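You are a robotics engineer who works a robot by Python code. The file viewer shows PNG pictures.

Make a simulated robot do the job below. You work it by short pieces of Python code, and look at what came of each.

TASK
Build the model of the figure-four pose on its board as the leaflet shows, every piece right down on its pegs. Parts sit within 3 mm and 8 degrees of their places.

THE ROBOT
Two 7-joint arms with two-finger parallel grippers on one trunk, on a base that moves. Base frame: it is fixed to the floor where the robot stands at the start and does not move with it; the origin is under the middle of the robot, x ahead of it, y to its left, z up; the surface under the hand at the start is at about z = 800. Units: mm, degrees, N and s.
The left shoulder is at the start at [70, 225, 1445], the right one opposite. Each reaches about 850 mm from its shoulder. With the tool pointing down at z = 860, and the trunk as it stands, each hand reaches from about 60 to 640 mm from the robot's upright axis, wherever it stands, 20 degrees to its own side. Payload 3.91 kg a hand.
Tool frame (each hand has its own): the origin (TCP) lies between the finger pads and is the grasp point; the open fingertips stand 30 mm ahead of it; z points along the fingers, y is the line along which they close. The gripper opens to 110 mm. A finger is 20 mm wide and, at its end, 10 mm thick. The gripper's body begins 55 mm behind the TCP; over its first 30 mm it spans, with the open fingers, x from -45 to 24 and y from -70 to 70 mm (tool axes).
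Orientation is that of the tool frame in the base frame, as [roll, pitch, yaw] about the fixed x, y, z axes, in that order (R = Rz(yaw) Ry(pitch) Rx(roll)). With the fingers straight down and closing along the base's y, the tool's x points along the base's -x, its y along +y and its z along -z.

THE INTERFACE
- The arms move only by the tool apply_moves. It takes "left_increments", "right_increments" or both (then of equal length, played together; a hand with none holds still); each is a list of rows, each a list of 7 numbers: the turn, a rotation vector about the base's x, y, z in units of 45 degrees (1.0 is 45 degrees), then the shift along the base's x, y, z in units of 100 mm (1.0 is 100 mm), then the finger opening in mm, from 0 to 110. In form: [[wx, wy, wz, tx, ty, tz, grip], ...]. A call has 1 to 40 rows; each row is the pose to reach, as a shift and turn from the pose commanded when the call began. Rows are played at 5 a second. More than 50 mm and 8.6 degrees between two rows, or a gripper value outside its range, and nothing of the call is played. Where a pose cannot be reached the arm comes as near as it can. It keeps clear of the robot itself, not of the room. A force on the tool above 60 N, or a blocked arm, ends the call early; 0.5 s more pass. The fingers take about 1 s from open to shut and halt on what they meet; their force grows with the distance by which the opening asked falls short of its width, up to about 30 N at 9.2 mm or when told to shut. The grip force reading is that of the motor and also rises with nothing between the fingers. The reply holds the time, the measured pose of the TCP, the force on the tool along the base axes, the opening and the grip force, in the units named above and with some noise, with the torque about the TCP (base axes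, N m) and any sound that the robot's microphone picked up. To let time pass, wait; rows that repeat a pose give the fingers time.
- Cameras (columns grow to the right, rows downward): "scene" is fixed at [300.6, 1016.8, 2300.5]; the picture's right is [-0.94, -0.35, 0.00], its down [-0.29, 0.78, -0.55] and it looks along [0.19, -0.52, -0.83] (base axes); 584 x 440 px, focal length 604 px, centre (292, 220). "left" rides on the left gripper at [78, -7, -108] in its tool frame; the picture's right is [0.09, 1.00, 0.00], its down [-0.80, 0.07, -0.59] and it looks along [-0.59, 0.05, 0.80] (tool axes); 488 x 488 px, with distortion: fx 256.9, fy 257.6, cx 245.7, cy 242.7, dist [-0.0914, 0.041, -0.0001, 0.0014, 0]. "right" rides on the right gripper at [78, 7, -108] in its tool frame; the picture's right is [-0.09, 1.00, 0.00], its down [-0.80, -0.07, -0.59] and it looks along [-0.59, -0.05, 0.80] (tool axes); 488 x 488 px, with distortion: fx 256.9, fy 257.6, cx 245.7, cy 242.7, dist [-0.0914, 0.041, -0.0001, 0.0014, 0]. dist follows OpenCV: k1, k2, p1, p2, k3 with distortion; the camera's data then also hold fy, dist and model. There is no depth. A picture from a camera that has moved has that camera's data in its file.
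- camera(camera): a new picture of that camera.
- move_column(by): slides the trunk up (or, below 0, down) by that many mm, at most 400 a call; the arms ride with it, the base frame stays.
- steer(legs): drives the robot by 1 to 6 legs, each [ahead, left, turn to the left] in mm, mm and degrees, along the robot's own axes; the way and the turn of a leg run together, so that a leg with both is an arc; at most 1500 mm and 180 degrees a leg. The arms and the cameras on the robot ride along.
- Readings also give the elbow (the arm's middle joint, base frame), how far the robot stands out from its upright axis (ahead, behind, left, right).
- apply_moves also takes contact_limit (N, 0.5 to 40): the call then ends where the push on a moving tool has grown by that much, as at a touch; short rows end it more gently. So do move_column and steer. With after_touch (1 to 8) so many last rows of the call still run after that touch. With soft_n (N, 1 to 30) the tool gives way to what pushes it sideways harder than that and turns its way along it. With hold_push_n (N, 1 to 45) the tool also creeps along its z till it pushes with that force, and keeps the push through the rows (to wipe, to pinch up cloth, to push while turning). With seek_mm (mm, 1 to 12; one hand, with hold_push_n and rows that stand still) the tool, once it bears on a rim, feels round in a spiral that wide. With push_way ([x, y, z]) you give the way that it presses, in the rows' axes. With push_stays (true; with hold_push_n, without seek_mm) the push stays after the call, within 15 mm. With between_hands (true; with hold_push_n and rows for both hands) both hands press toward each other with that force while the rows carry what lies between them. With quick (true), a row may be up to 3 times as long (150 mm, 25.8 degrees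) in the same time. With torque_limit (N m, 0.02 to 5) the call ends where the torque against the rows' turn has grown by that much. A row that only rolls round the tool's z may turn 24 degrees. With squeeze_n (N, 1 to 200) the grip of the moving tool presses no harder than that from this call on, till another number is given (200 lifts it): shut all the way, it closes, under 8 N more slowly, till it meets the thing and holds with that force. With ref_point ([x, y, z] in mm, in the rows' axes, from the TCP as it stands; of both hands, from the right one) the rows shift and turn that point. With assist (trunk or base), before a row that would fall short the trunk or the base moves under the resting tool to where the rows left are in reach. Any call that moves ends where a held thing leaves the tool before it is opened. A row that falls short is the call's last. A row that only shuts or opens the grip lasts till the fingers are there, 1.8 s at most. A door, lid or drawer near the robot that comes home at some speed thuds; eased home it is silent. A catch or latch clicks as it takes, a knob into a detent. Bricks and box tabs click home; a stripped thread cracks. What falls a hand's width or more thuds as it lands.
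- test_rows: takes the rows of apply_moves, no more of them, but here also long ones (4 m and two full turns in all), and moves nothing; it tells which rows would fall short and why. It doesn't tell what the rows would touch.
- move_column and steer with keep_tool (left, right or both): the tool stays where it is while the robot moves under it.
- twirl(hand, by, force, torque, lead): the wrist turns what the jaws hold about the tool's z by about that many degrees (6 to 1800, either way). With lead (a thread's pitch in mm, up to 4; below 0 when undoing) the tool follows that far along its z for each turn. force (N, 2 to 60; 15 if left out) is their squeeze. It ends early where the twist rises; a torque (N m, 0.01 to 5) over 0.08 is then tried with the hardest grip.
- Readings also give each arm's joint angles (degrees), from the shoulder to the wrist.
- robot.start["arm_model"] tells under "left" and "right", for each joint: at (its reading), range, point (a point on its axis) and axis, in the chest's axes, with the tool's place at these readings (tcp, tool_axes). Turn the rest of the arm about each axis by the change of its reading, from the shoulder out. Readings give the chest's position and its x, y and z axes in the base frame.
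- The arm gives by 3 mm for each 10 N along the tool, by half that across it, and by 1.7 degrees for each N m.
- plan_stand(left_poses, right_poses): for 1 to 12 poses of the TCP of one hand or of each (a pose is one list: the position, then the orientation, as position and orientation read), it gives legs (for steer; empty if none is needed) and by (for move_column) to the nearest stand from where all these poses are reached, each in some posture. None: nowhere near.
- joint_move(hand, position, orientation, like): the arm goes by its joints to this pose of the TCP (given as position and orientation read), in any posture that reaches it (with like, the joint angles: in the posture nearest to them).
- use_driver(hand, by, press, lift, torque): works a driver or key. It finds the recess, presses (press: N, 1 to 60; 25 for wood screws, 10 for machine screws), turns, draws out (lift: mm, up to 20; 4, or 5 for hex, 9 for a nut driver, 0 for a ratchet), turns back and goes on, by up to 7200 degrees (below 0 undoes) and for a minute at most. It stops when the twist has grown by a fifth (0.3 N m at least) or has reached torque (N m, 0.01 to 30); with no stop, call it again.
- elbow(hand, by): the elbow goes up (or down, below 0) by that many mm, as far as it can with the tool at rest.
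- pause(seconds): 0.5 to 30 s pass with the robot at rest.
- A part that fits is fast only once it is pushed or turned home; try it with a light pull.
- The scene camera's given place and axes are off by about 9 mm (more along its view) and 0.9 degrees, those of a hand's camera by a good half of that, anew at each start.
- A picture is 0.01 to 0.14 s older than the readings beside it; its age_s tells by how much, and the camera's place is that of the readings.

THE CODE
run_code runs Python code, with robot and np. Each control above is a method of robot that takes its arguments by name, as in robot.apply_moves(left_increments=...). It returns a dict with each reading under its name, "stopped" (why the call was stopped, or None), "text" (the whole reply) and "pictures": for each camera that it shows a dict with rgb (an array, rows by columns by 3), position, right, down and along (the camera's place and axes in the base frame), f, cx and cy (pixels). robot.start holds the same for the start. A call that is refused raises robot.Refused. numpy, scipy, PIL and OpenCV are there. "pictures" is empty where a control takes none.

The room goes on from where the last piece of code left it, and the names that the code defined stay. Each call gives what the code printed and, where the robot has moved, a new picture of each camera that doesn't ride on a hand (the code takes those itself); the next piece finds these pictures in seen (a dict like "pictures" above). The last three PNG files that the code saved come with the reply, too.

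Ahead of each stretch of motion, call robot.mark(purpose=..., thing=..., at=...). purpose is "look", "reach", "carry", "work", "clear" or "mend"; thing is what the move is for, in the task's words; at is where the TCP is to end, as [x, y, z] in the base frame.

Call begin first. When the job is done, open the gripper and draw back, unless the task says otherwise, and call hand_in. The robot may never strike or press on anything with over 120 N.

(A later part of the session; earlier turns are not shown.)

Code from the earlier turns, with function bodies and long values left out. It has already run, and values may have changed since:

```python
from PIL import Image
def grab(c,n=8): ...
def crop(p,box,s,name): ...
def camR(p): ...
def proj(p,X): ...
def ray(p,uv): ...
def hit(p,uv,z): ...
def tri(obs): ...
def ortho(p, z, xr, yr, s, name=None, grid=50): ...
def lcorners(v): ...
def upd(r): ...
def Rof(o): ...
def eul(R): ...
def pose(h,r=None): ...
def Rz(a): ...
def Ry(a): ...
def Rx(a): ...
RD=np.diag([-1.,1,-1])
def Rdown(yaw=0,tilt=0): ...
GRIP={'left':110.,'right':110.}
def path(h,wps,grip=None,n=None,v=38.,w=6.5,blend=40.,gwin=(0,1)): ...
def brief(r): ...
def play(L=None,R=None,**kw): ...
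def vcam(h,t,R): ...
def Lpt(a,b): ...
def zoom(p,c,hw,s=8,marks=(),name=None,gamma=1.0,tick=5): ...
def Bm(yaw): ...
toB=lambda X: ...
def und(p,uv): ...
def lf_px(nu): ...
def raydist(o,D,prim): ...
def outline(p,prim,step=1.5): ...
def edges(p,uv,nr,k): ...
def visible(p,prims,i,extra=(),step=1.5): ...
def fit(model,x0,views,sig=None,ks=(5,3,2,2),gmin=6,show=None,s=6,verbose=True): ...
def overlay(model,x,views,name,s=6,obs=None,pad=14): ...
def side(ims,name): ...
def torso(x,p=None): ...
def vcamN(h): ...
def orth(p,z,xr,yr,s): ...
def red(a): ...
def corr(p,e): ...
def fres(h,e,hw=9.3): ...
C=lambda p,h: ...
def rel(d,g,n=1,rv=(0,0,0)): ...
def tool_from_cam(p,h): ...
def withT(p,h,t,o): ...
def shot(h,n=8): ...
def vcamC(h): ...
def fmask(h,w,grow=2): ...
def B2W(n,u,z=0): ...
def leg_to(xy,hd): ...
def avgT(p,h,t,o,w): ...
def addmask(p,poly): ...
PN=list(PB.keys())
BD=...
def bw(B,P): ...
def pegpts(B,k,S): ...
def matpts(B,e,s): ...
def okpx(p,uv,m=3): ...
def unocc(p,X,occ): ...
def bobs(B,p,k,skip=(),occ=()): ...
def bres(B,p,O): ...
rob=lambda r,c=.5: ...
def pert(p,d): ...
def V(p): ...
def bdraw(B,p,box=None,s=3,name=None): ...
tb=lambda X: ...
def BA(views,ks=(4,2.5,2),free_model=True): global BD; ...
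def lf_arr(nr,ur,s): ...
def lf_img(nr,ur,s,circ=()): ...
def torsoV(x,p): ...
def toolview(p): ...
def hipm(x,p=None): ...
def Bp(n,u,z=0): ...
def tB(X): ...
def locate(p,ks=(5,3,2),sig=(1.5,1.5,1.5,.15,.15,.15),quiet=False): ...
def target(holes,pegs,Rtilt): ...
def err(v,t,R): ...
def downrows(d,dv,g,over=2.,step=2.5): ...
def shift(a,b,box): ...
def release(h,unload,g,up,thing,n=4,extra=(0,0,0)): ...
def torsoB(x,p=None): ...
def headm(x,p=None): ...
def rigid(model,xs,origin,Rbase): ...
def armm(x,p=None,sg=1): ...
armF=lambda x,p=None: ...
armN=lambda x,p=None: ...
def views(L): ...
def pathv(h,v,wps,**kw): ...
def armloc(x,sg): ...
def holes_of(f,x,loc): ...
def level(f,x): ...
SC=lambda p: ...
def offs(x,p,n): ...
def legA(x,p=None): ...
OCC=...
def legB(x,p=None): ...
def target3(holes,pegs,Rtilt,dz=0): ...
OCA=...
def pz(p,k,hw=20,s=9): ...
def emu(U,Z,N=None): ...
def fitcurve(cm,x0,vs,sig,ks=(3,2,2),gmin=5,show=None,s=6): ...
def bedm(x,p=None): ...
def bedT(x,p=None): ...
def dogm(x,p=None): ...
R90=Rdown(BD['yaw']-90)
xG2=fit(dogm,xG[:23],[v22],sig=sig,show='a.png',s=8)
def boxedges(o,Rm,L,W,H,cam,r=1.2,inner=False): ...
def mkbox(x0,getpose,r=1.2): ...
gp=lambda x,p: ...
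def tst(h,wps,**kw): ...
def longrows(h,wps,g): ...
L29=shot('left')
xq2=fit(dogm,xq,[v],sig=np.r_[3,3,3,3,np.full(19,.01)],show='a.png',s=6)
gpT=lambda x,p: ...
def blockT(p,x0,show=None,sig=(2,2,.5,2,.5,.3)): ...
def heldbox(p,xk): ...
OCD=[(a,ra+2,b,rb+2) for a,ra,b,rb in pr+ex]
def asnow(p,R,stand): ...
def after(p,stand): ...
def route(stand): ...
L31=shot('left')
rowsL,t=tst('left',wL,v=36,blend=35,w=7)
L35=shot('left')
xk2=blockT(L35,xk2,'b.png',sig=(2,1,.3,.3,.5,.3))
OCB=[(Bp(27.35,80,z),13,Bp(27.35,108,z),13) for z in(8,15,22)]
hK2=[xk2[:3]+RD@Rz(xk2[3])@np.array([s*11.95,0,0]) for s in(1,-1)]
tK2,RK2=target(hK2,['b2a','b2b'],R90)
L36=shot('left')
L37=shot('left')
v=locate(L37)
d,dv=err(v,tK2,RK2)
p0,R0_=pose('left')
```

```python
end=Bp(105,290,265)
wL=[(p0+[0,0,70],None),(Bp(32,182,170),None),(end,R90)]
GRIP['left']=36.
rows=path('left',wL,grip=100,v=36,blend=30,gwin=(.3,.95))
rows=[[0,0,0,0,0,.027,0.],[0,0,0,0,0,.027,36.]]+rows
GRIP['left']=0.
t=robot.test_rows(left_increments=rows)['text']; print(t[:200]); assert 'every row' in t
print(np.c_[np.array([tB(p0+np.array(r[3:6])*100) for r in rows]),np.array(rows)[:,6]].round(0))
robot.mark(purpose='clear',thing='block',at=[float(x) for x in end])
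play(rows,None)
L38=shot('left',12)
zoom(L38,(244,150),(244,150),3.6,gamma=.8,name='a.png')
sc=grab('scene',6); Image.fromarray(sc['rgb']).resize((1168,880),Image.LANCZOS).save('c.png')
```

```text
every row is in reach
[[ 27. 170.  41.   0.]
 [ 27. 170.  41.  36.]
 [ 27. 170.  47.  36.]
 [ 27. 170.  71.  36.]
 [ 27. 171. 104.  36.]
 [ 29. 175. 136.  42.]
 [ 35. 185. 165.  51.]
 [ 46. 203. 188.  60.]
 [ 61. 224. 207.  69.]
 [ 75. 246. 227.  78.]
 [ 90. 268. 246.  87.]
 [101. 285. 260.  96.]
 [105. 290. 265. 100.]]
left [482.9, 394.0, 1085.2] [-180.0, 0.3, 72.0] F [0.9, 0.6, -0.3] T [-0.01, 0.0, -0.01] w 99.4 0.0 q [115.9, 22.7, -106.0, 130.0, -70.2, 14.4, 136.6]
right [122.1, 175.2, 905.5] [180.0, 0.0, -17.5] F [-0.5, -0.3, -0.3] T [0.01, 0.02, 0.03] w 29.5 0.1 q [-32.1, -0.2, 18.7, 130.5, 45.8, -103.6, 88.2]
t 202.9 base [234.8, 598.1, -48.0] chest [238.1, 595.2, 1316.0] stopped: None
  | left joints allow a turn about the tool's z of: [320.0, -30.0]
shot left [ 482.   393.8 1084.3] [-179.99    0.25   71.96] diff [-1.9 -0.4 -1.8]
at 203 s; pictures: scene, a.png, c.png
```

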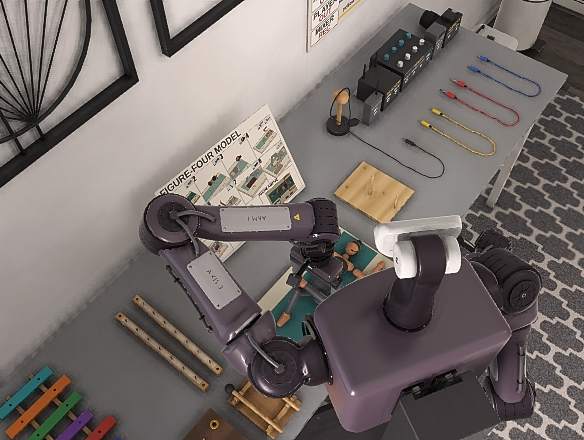

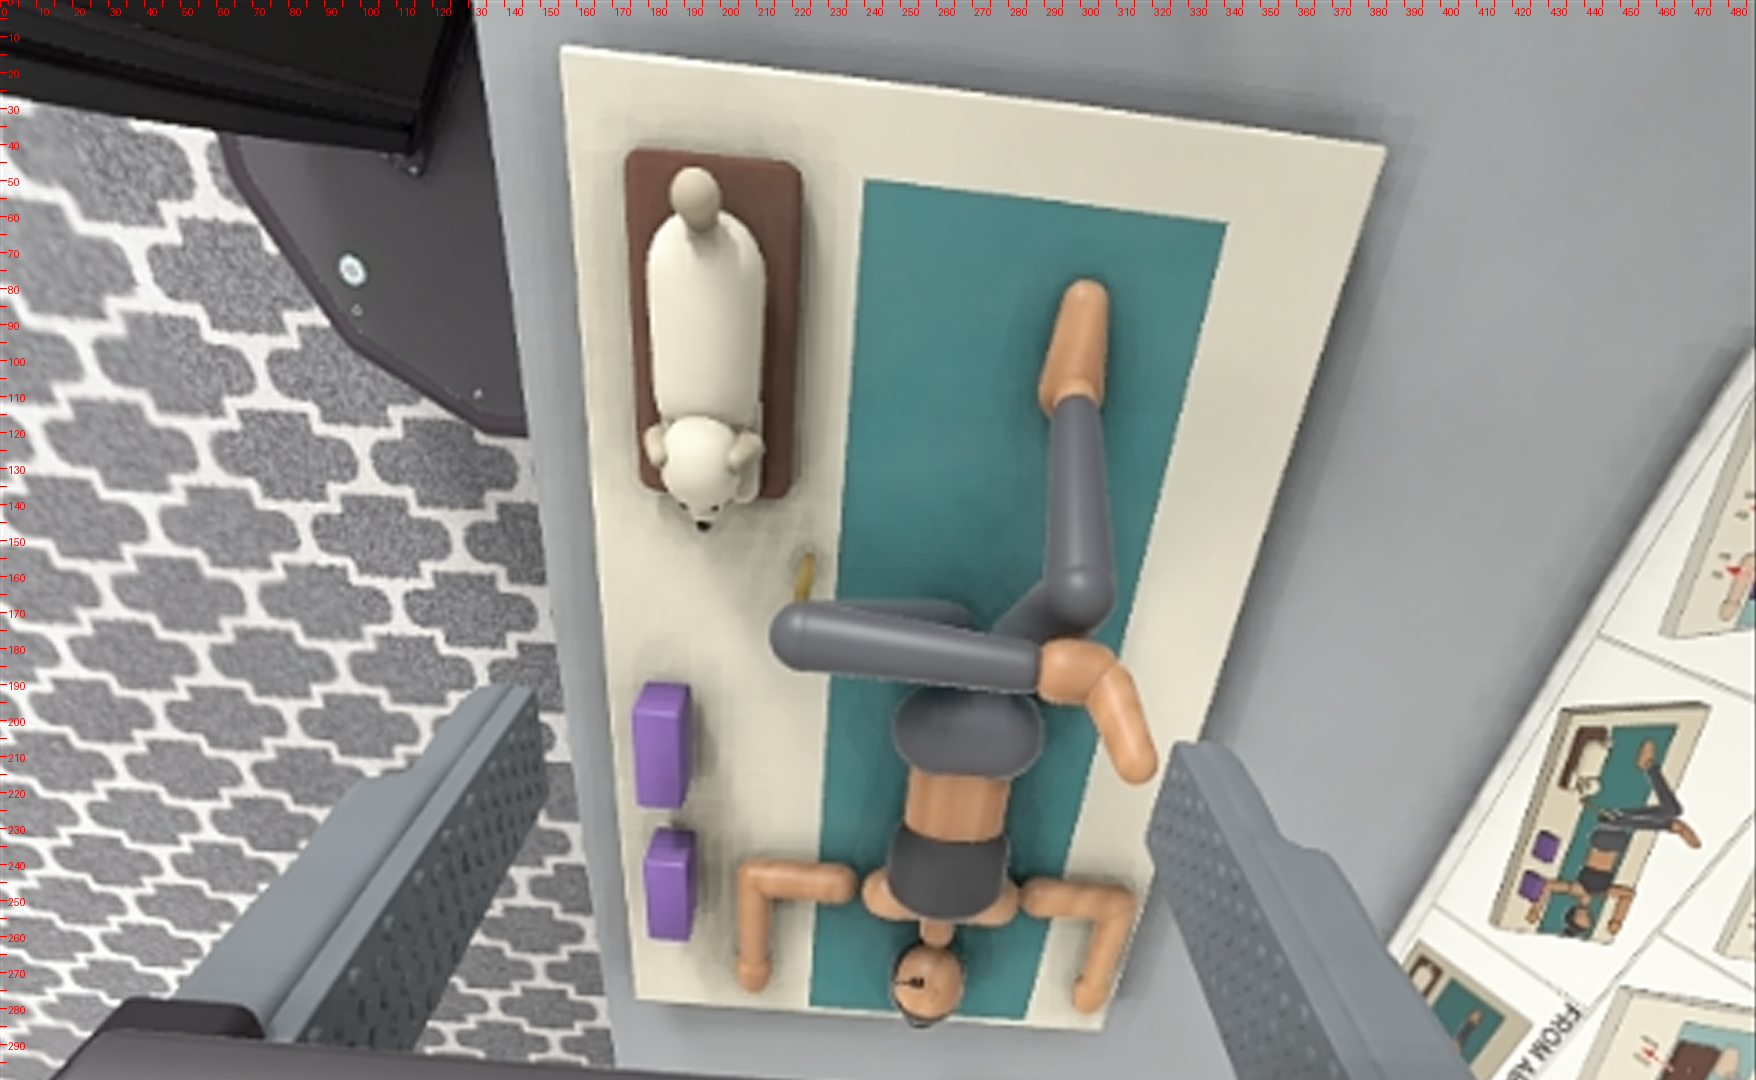

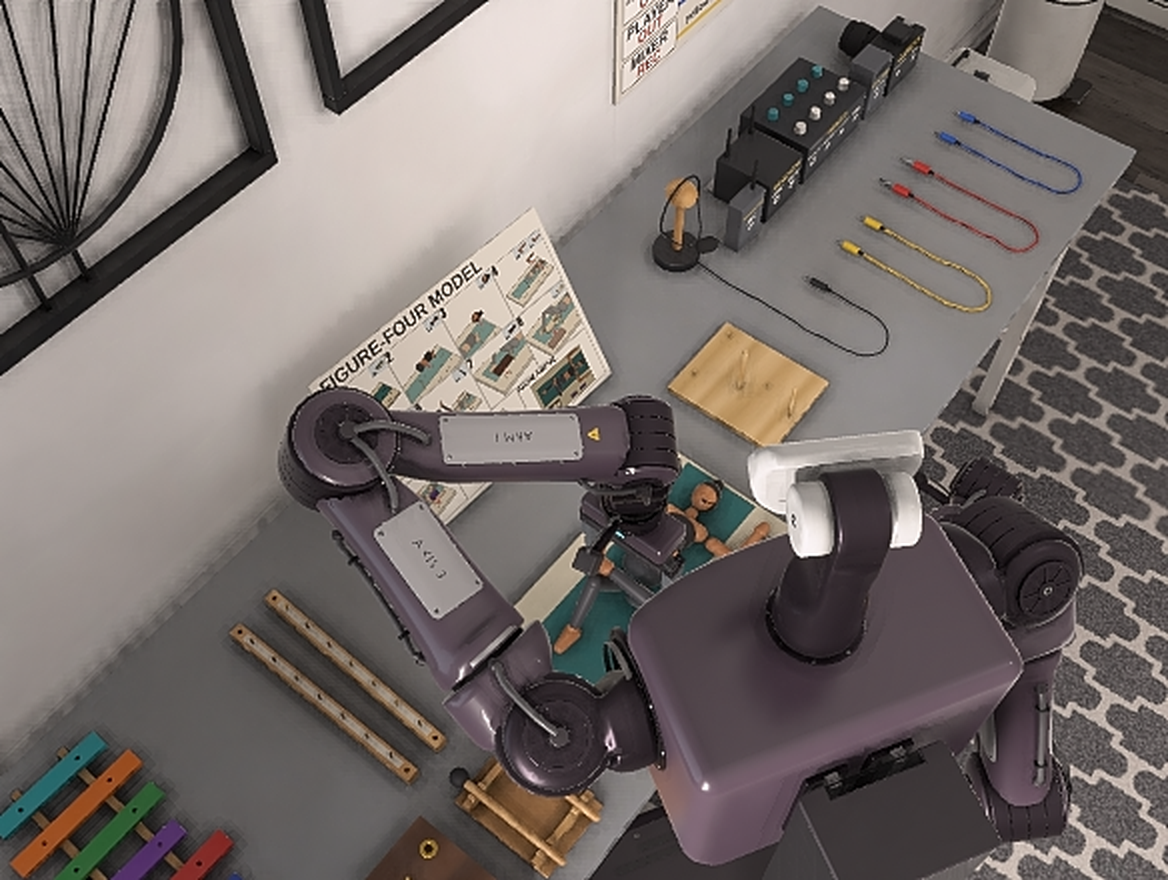

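```python
OCB2=[(Bp(27.4,155,z),13,Bp(27.4,183,z),13) for z in(8,15,22)]
L38['occ']=OCC+OCA+OCD+OCB+OCB2; L38['skip']=tuple(PN); v=locate(L38,sig=(2.5,2.5,2.5,.2,.2,.2)); v.pop('i',None)
for nm,uu in(('block1',94.15),('block2',168.95)):
    x0=np.r_[Bp(27.35,uu,1.4),BD['yaw']+90,45.05,19.8,28.95]
    x=fitcurve(mkbox(x0,gp),x0,[v],np.r_[3,3,3,5,.05,.05,.05],ks=(2,2,1.5)); print(nm,tB(x[:3]).round(1),round(x[3]-BD['yaw']-90,1))
xq3=fit(dogm,xq2,[v],sig=np.r_[3,3,3,3,np.full(19,.01)]); print('dog',tB(xq3[:3]).round(1),round(xq3[3]-BD['yaw']+90,1))
M=[]
for q in OCC+OCA:
    try: M.append(outline(v,(q[0],q[1]-2,q[2],q[3]-2))[0])
    except Exception as e: pass
im1=zoom(v,(265,150),(125,145),3.6,marks=M,gamma=.8)
im2=lf_img((-10,270),(-10,420),2.3).rotate(-90,expand=True)
side([im1,im2],'a.png')
a0=robot.start['pictures']['scene']['rgb']; a1=sc['rgb']
Image.fromarray(np.hstack([a0,a1])).resize((584*3,660),Image.LANCZOS).save('b.png')
```

```text
locate d [ 0.41  0.68  0.38 -0.04  0.01 -0.02] sd [0.77 0.6  0.54 0.13 0.16 0.04] mad 0.08 [0, 1, 2, 3]
x [346.19, 229.98, 823.29, 70.75, 45.05, 19.79, 28.95] rms 0.2 n 105
block1 [27.1 93.4  0.8] -1.0
x [369.39, 301.34, 823.38, 70.82, 45.05, 19.79, 28.95] rms 0.18 n 105
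block2 [ 26.9 168.4   0.9] -1.0
x [444.94, 460.84, 836.14, -108.1, 11.42, 18.28, 31.58, 17.43, 11.75, 53.27, 25.01, 14.18, -17.09, 21.92, 4.74, -21.21, 30.36, 6.83, 39.17, 65.4, 10.98, 2.55, 6.04] rms 0.14 n 158
dog [ 48.7 343.5  13.7] 0.1
at 203 s; pictures: a.png, b.png
```

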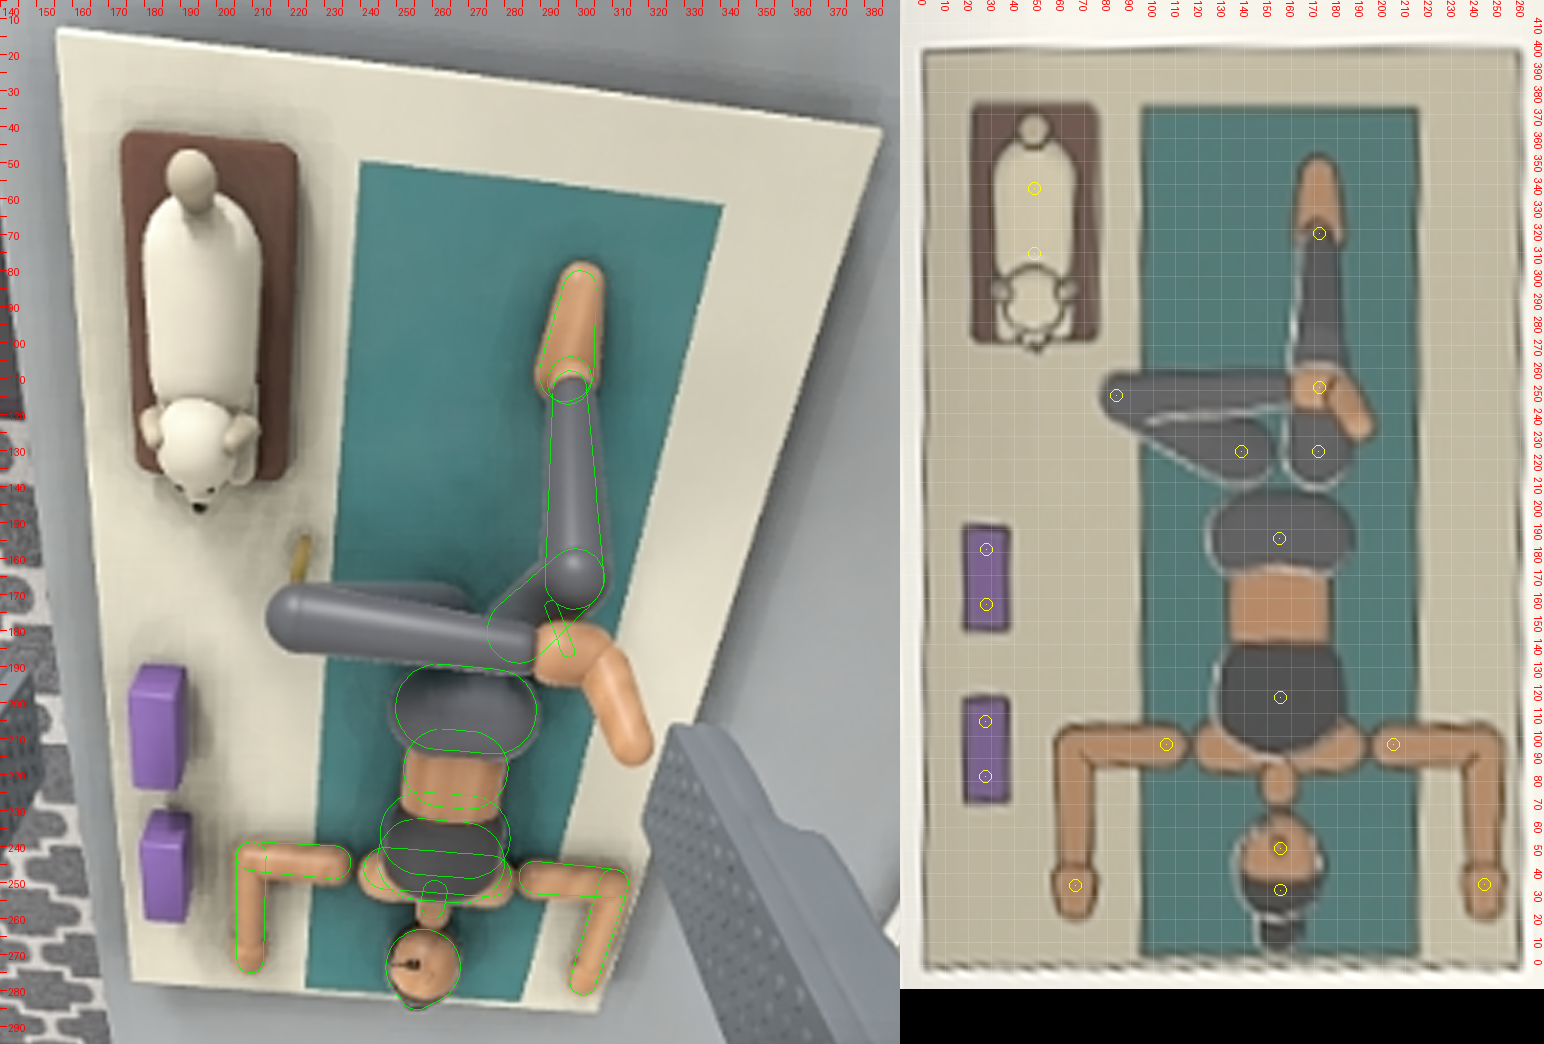

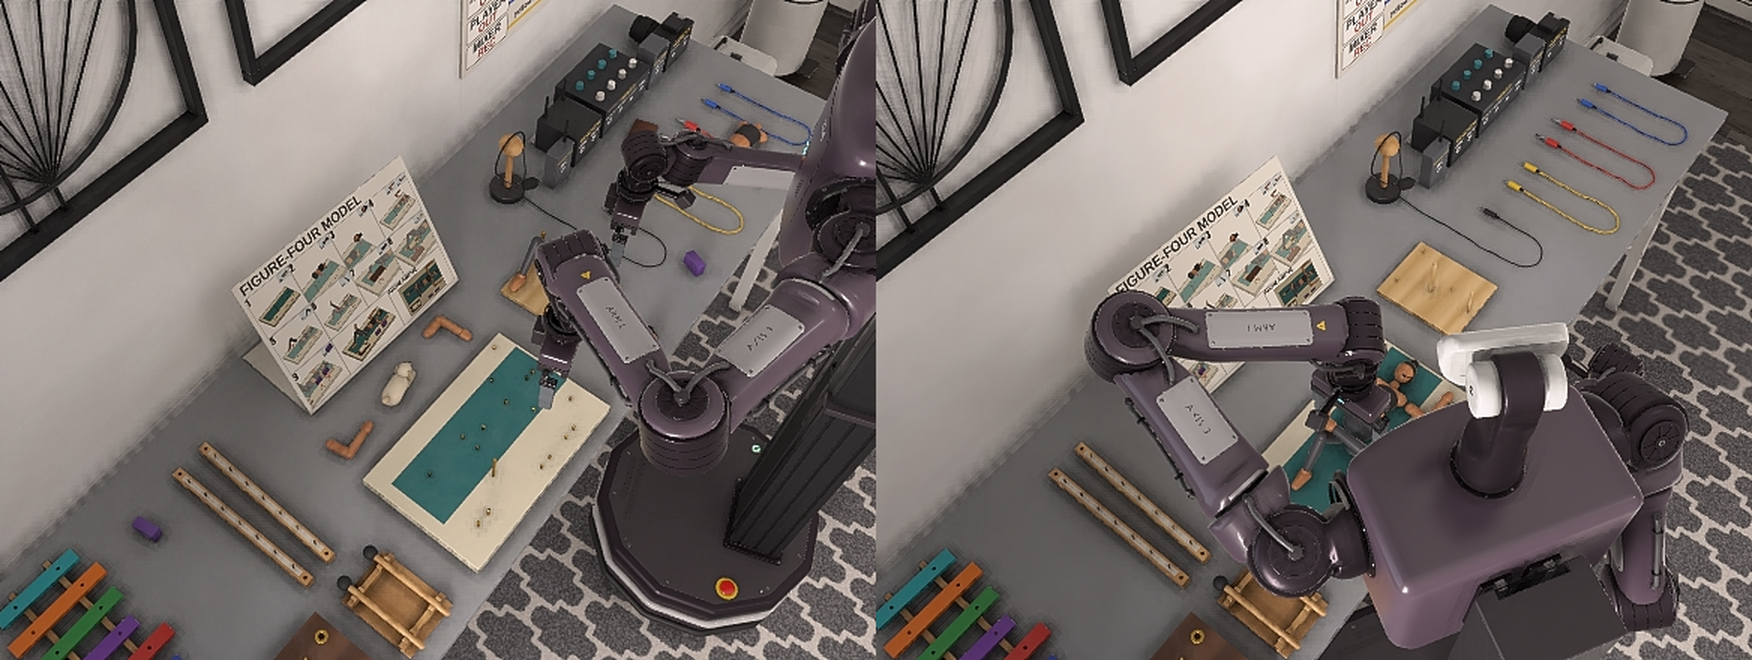

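```python
L31['occ']=OCC+OCA+OCD; L31['skip']=tuple(PN); v31=locate(L31,sig=(2.5,2.5,2.5,.2,.2,.2))
vs=[V(L29),v31,V(L38)]
for q in vs: q.pop('i',None)
def dogS(x,p=None):
    y=xG2[:23].copy(); y[:4]=x[:4]
    for i in (5,7,11,14,17,22): y[i]+=x[4]
    return dogm(y)
xs_=fit(dogS,np.r_[xq2[:3]-[0,0,1.5],xq2[3],0.],vs,sig=np.array([3,3,4,3,.5]),show='a.png',s=6); print('dog base above the frame',tB(xs_[:3]).round(2),'radius change',xs_[4].round(2))
# cushion: outline of a rounded slab in the same views
def cush(x,p):
    out=[]; c=p['position']
    for (ax,s) in ((0,-1),(0,1),(1,1)):
        t=np.linspace(-.75,.75,24); r=2.5
        e=np.zeros((24,3)); hw=[x[3],x[4]]; e[:,ax]=x[ax]+s*(hw[ax]-r); e[:,1-ax]=x[1-ax]+t*hw[1-ax]
        cb=tB(c); facing=s*(cb[ax]-e[0,ax])>0
        e[:,2]=(x[5]+r) if facing else (x[2]-r)
        dv=np.array([e[0,ax]-cb[ax],e[0,2]-cb[2]]); nr=np.array([dv[1],-dv[0]]); nr/=np.linalg.norm(nr); nr*=np.sign(nr[0]*s)
        e[:,ax]+=r*nr[0]; e[:,2]+=r*nr[1]; out.append(bw(BD,e))
    return out
for q in vs: q['occ2']=OCD
xc=fitcurve(cush,np.array([48.35,323.9,9.5,28,52,1.2]),vs,np.array([2,2,3,2,2,.3]),ks=(2,2,1.5),show='b.png')
print('cushion top',xc[2])
```

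```text
locate d [ 1.5  -1.03 -1.01 -0.03 -0.01  0.05] sd [0.47 0.36 0.52 0.17 0.18 0.1 ] mad 0.07 [0, 1, 3]
x [444.68, 460.64, 833.68, -108.03, 0.16] rms 0.2 n 384
dog base above the frame [ 48.55 343.25  11.24] radius change 0.16
x [48.54, 323.91, 10.21, 27.97, 52.01, 0.96] rms 0.23 n 191
cushion top 10.210378639349395
at 203 s; pictures: a.png, b.png
```

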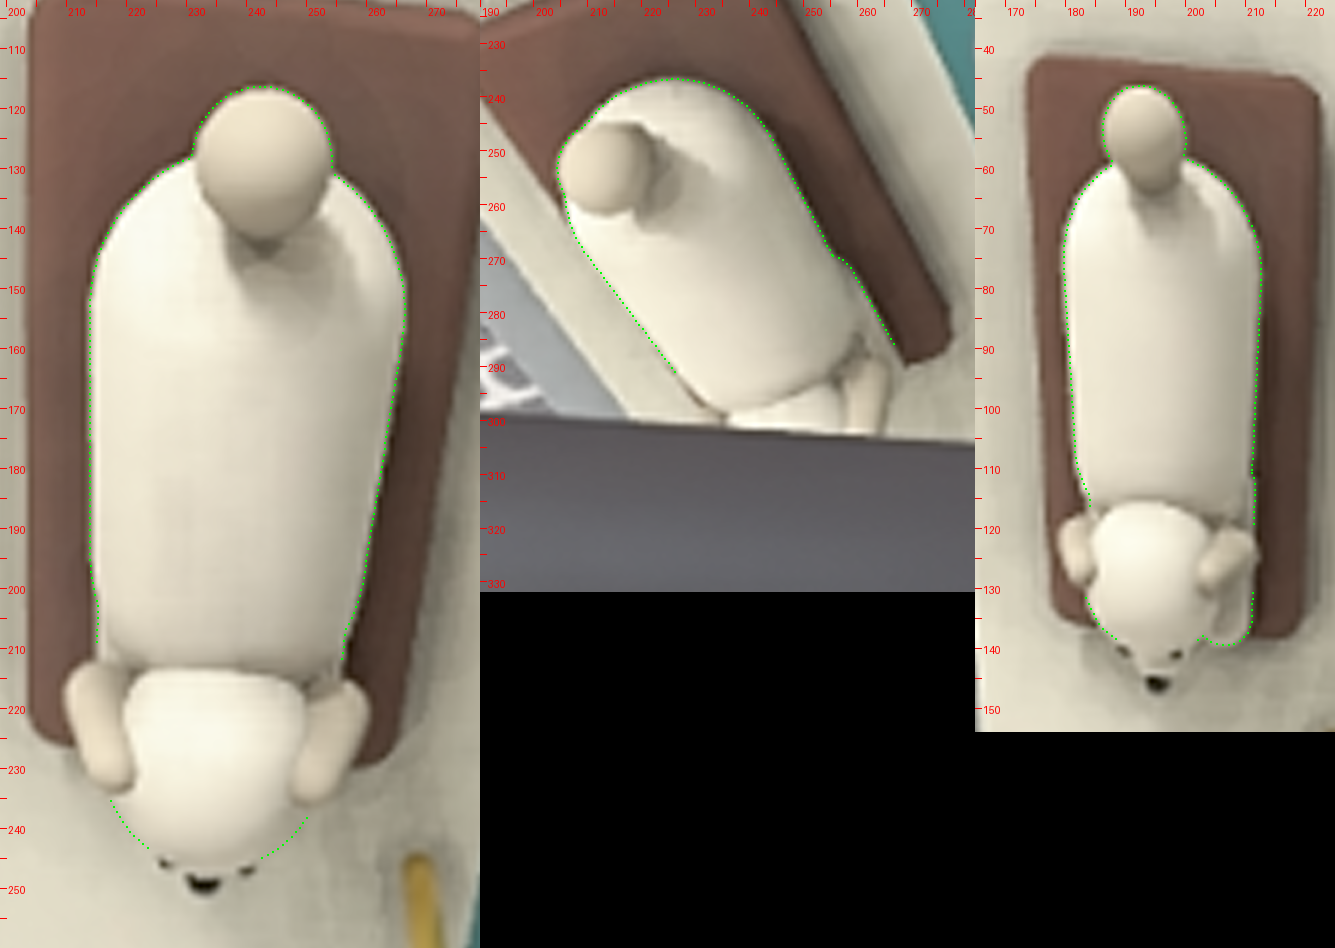

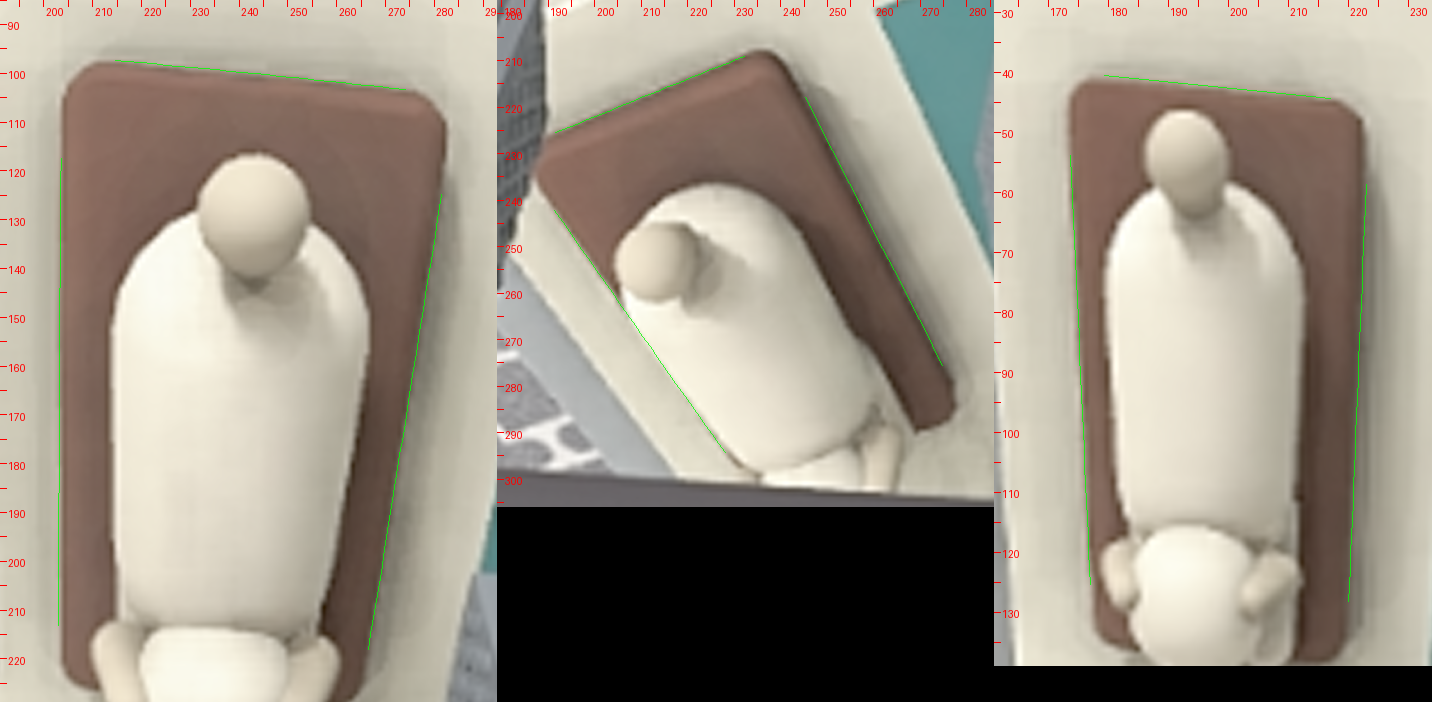

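Request:
hand_in()

```text
Handed in.
```

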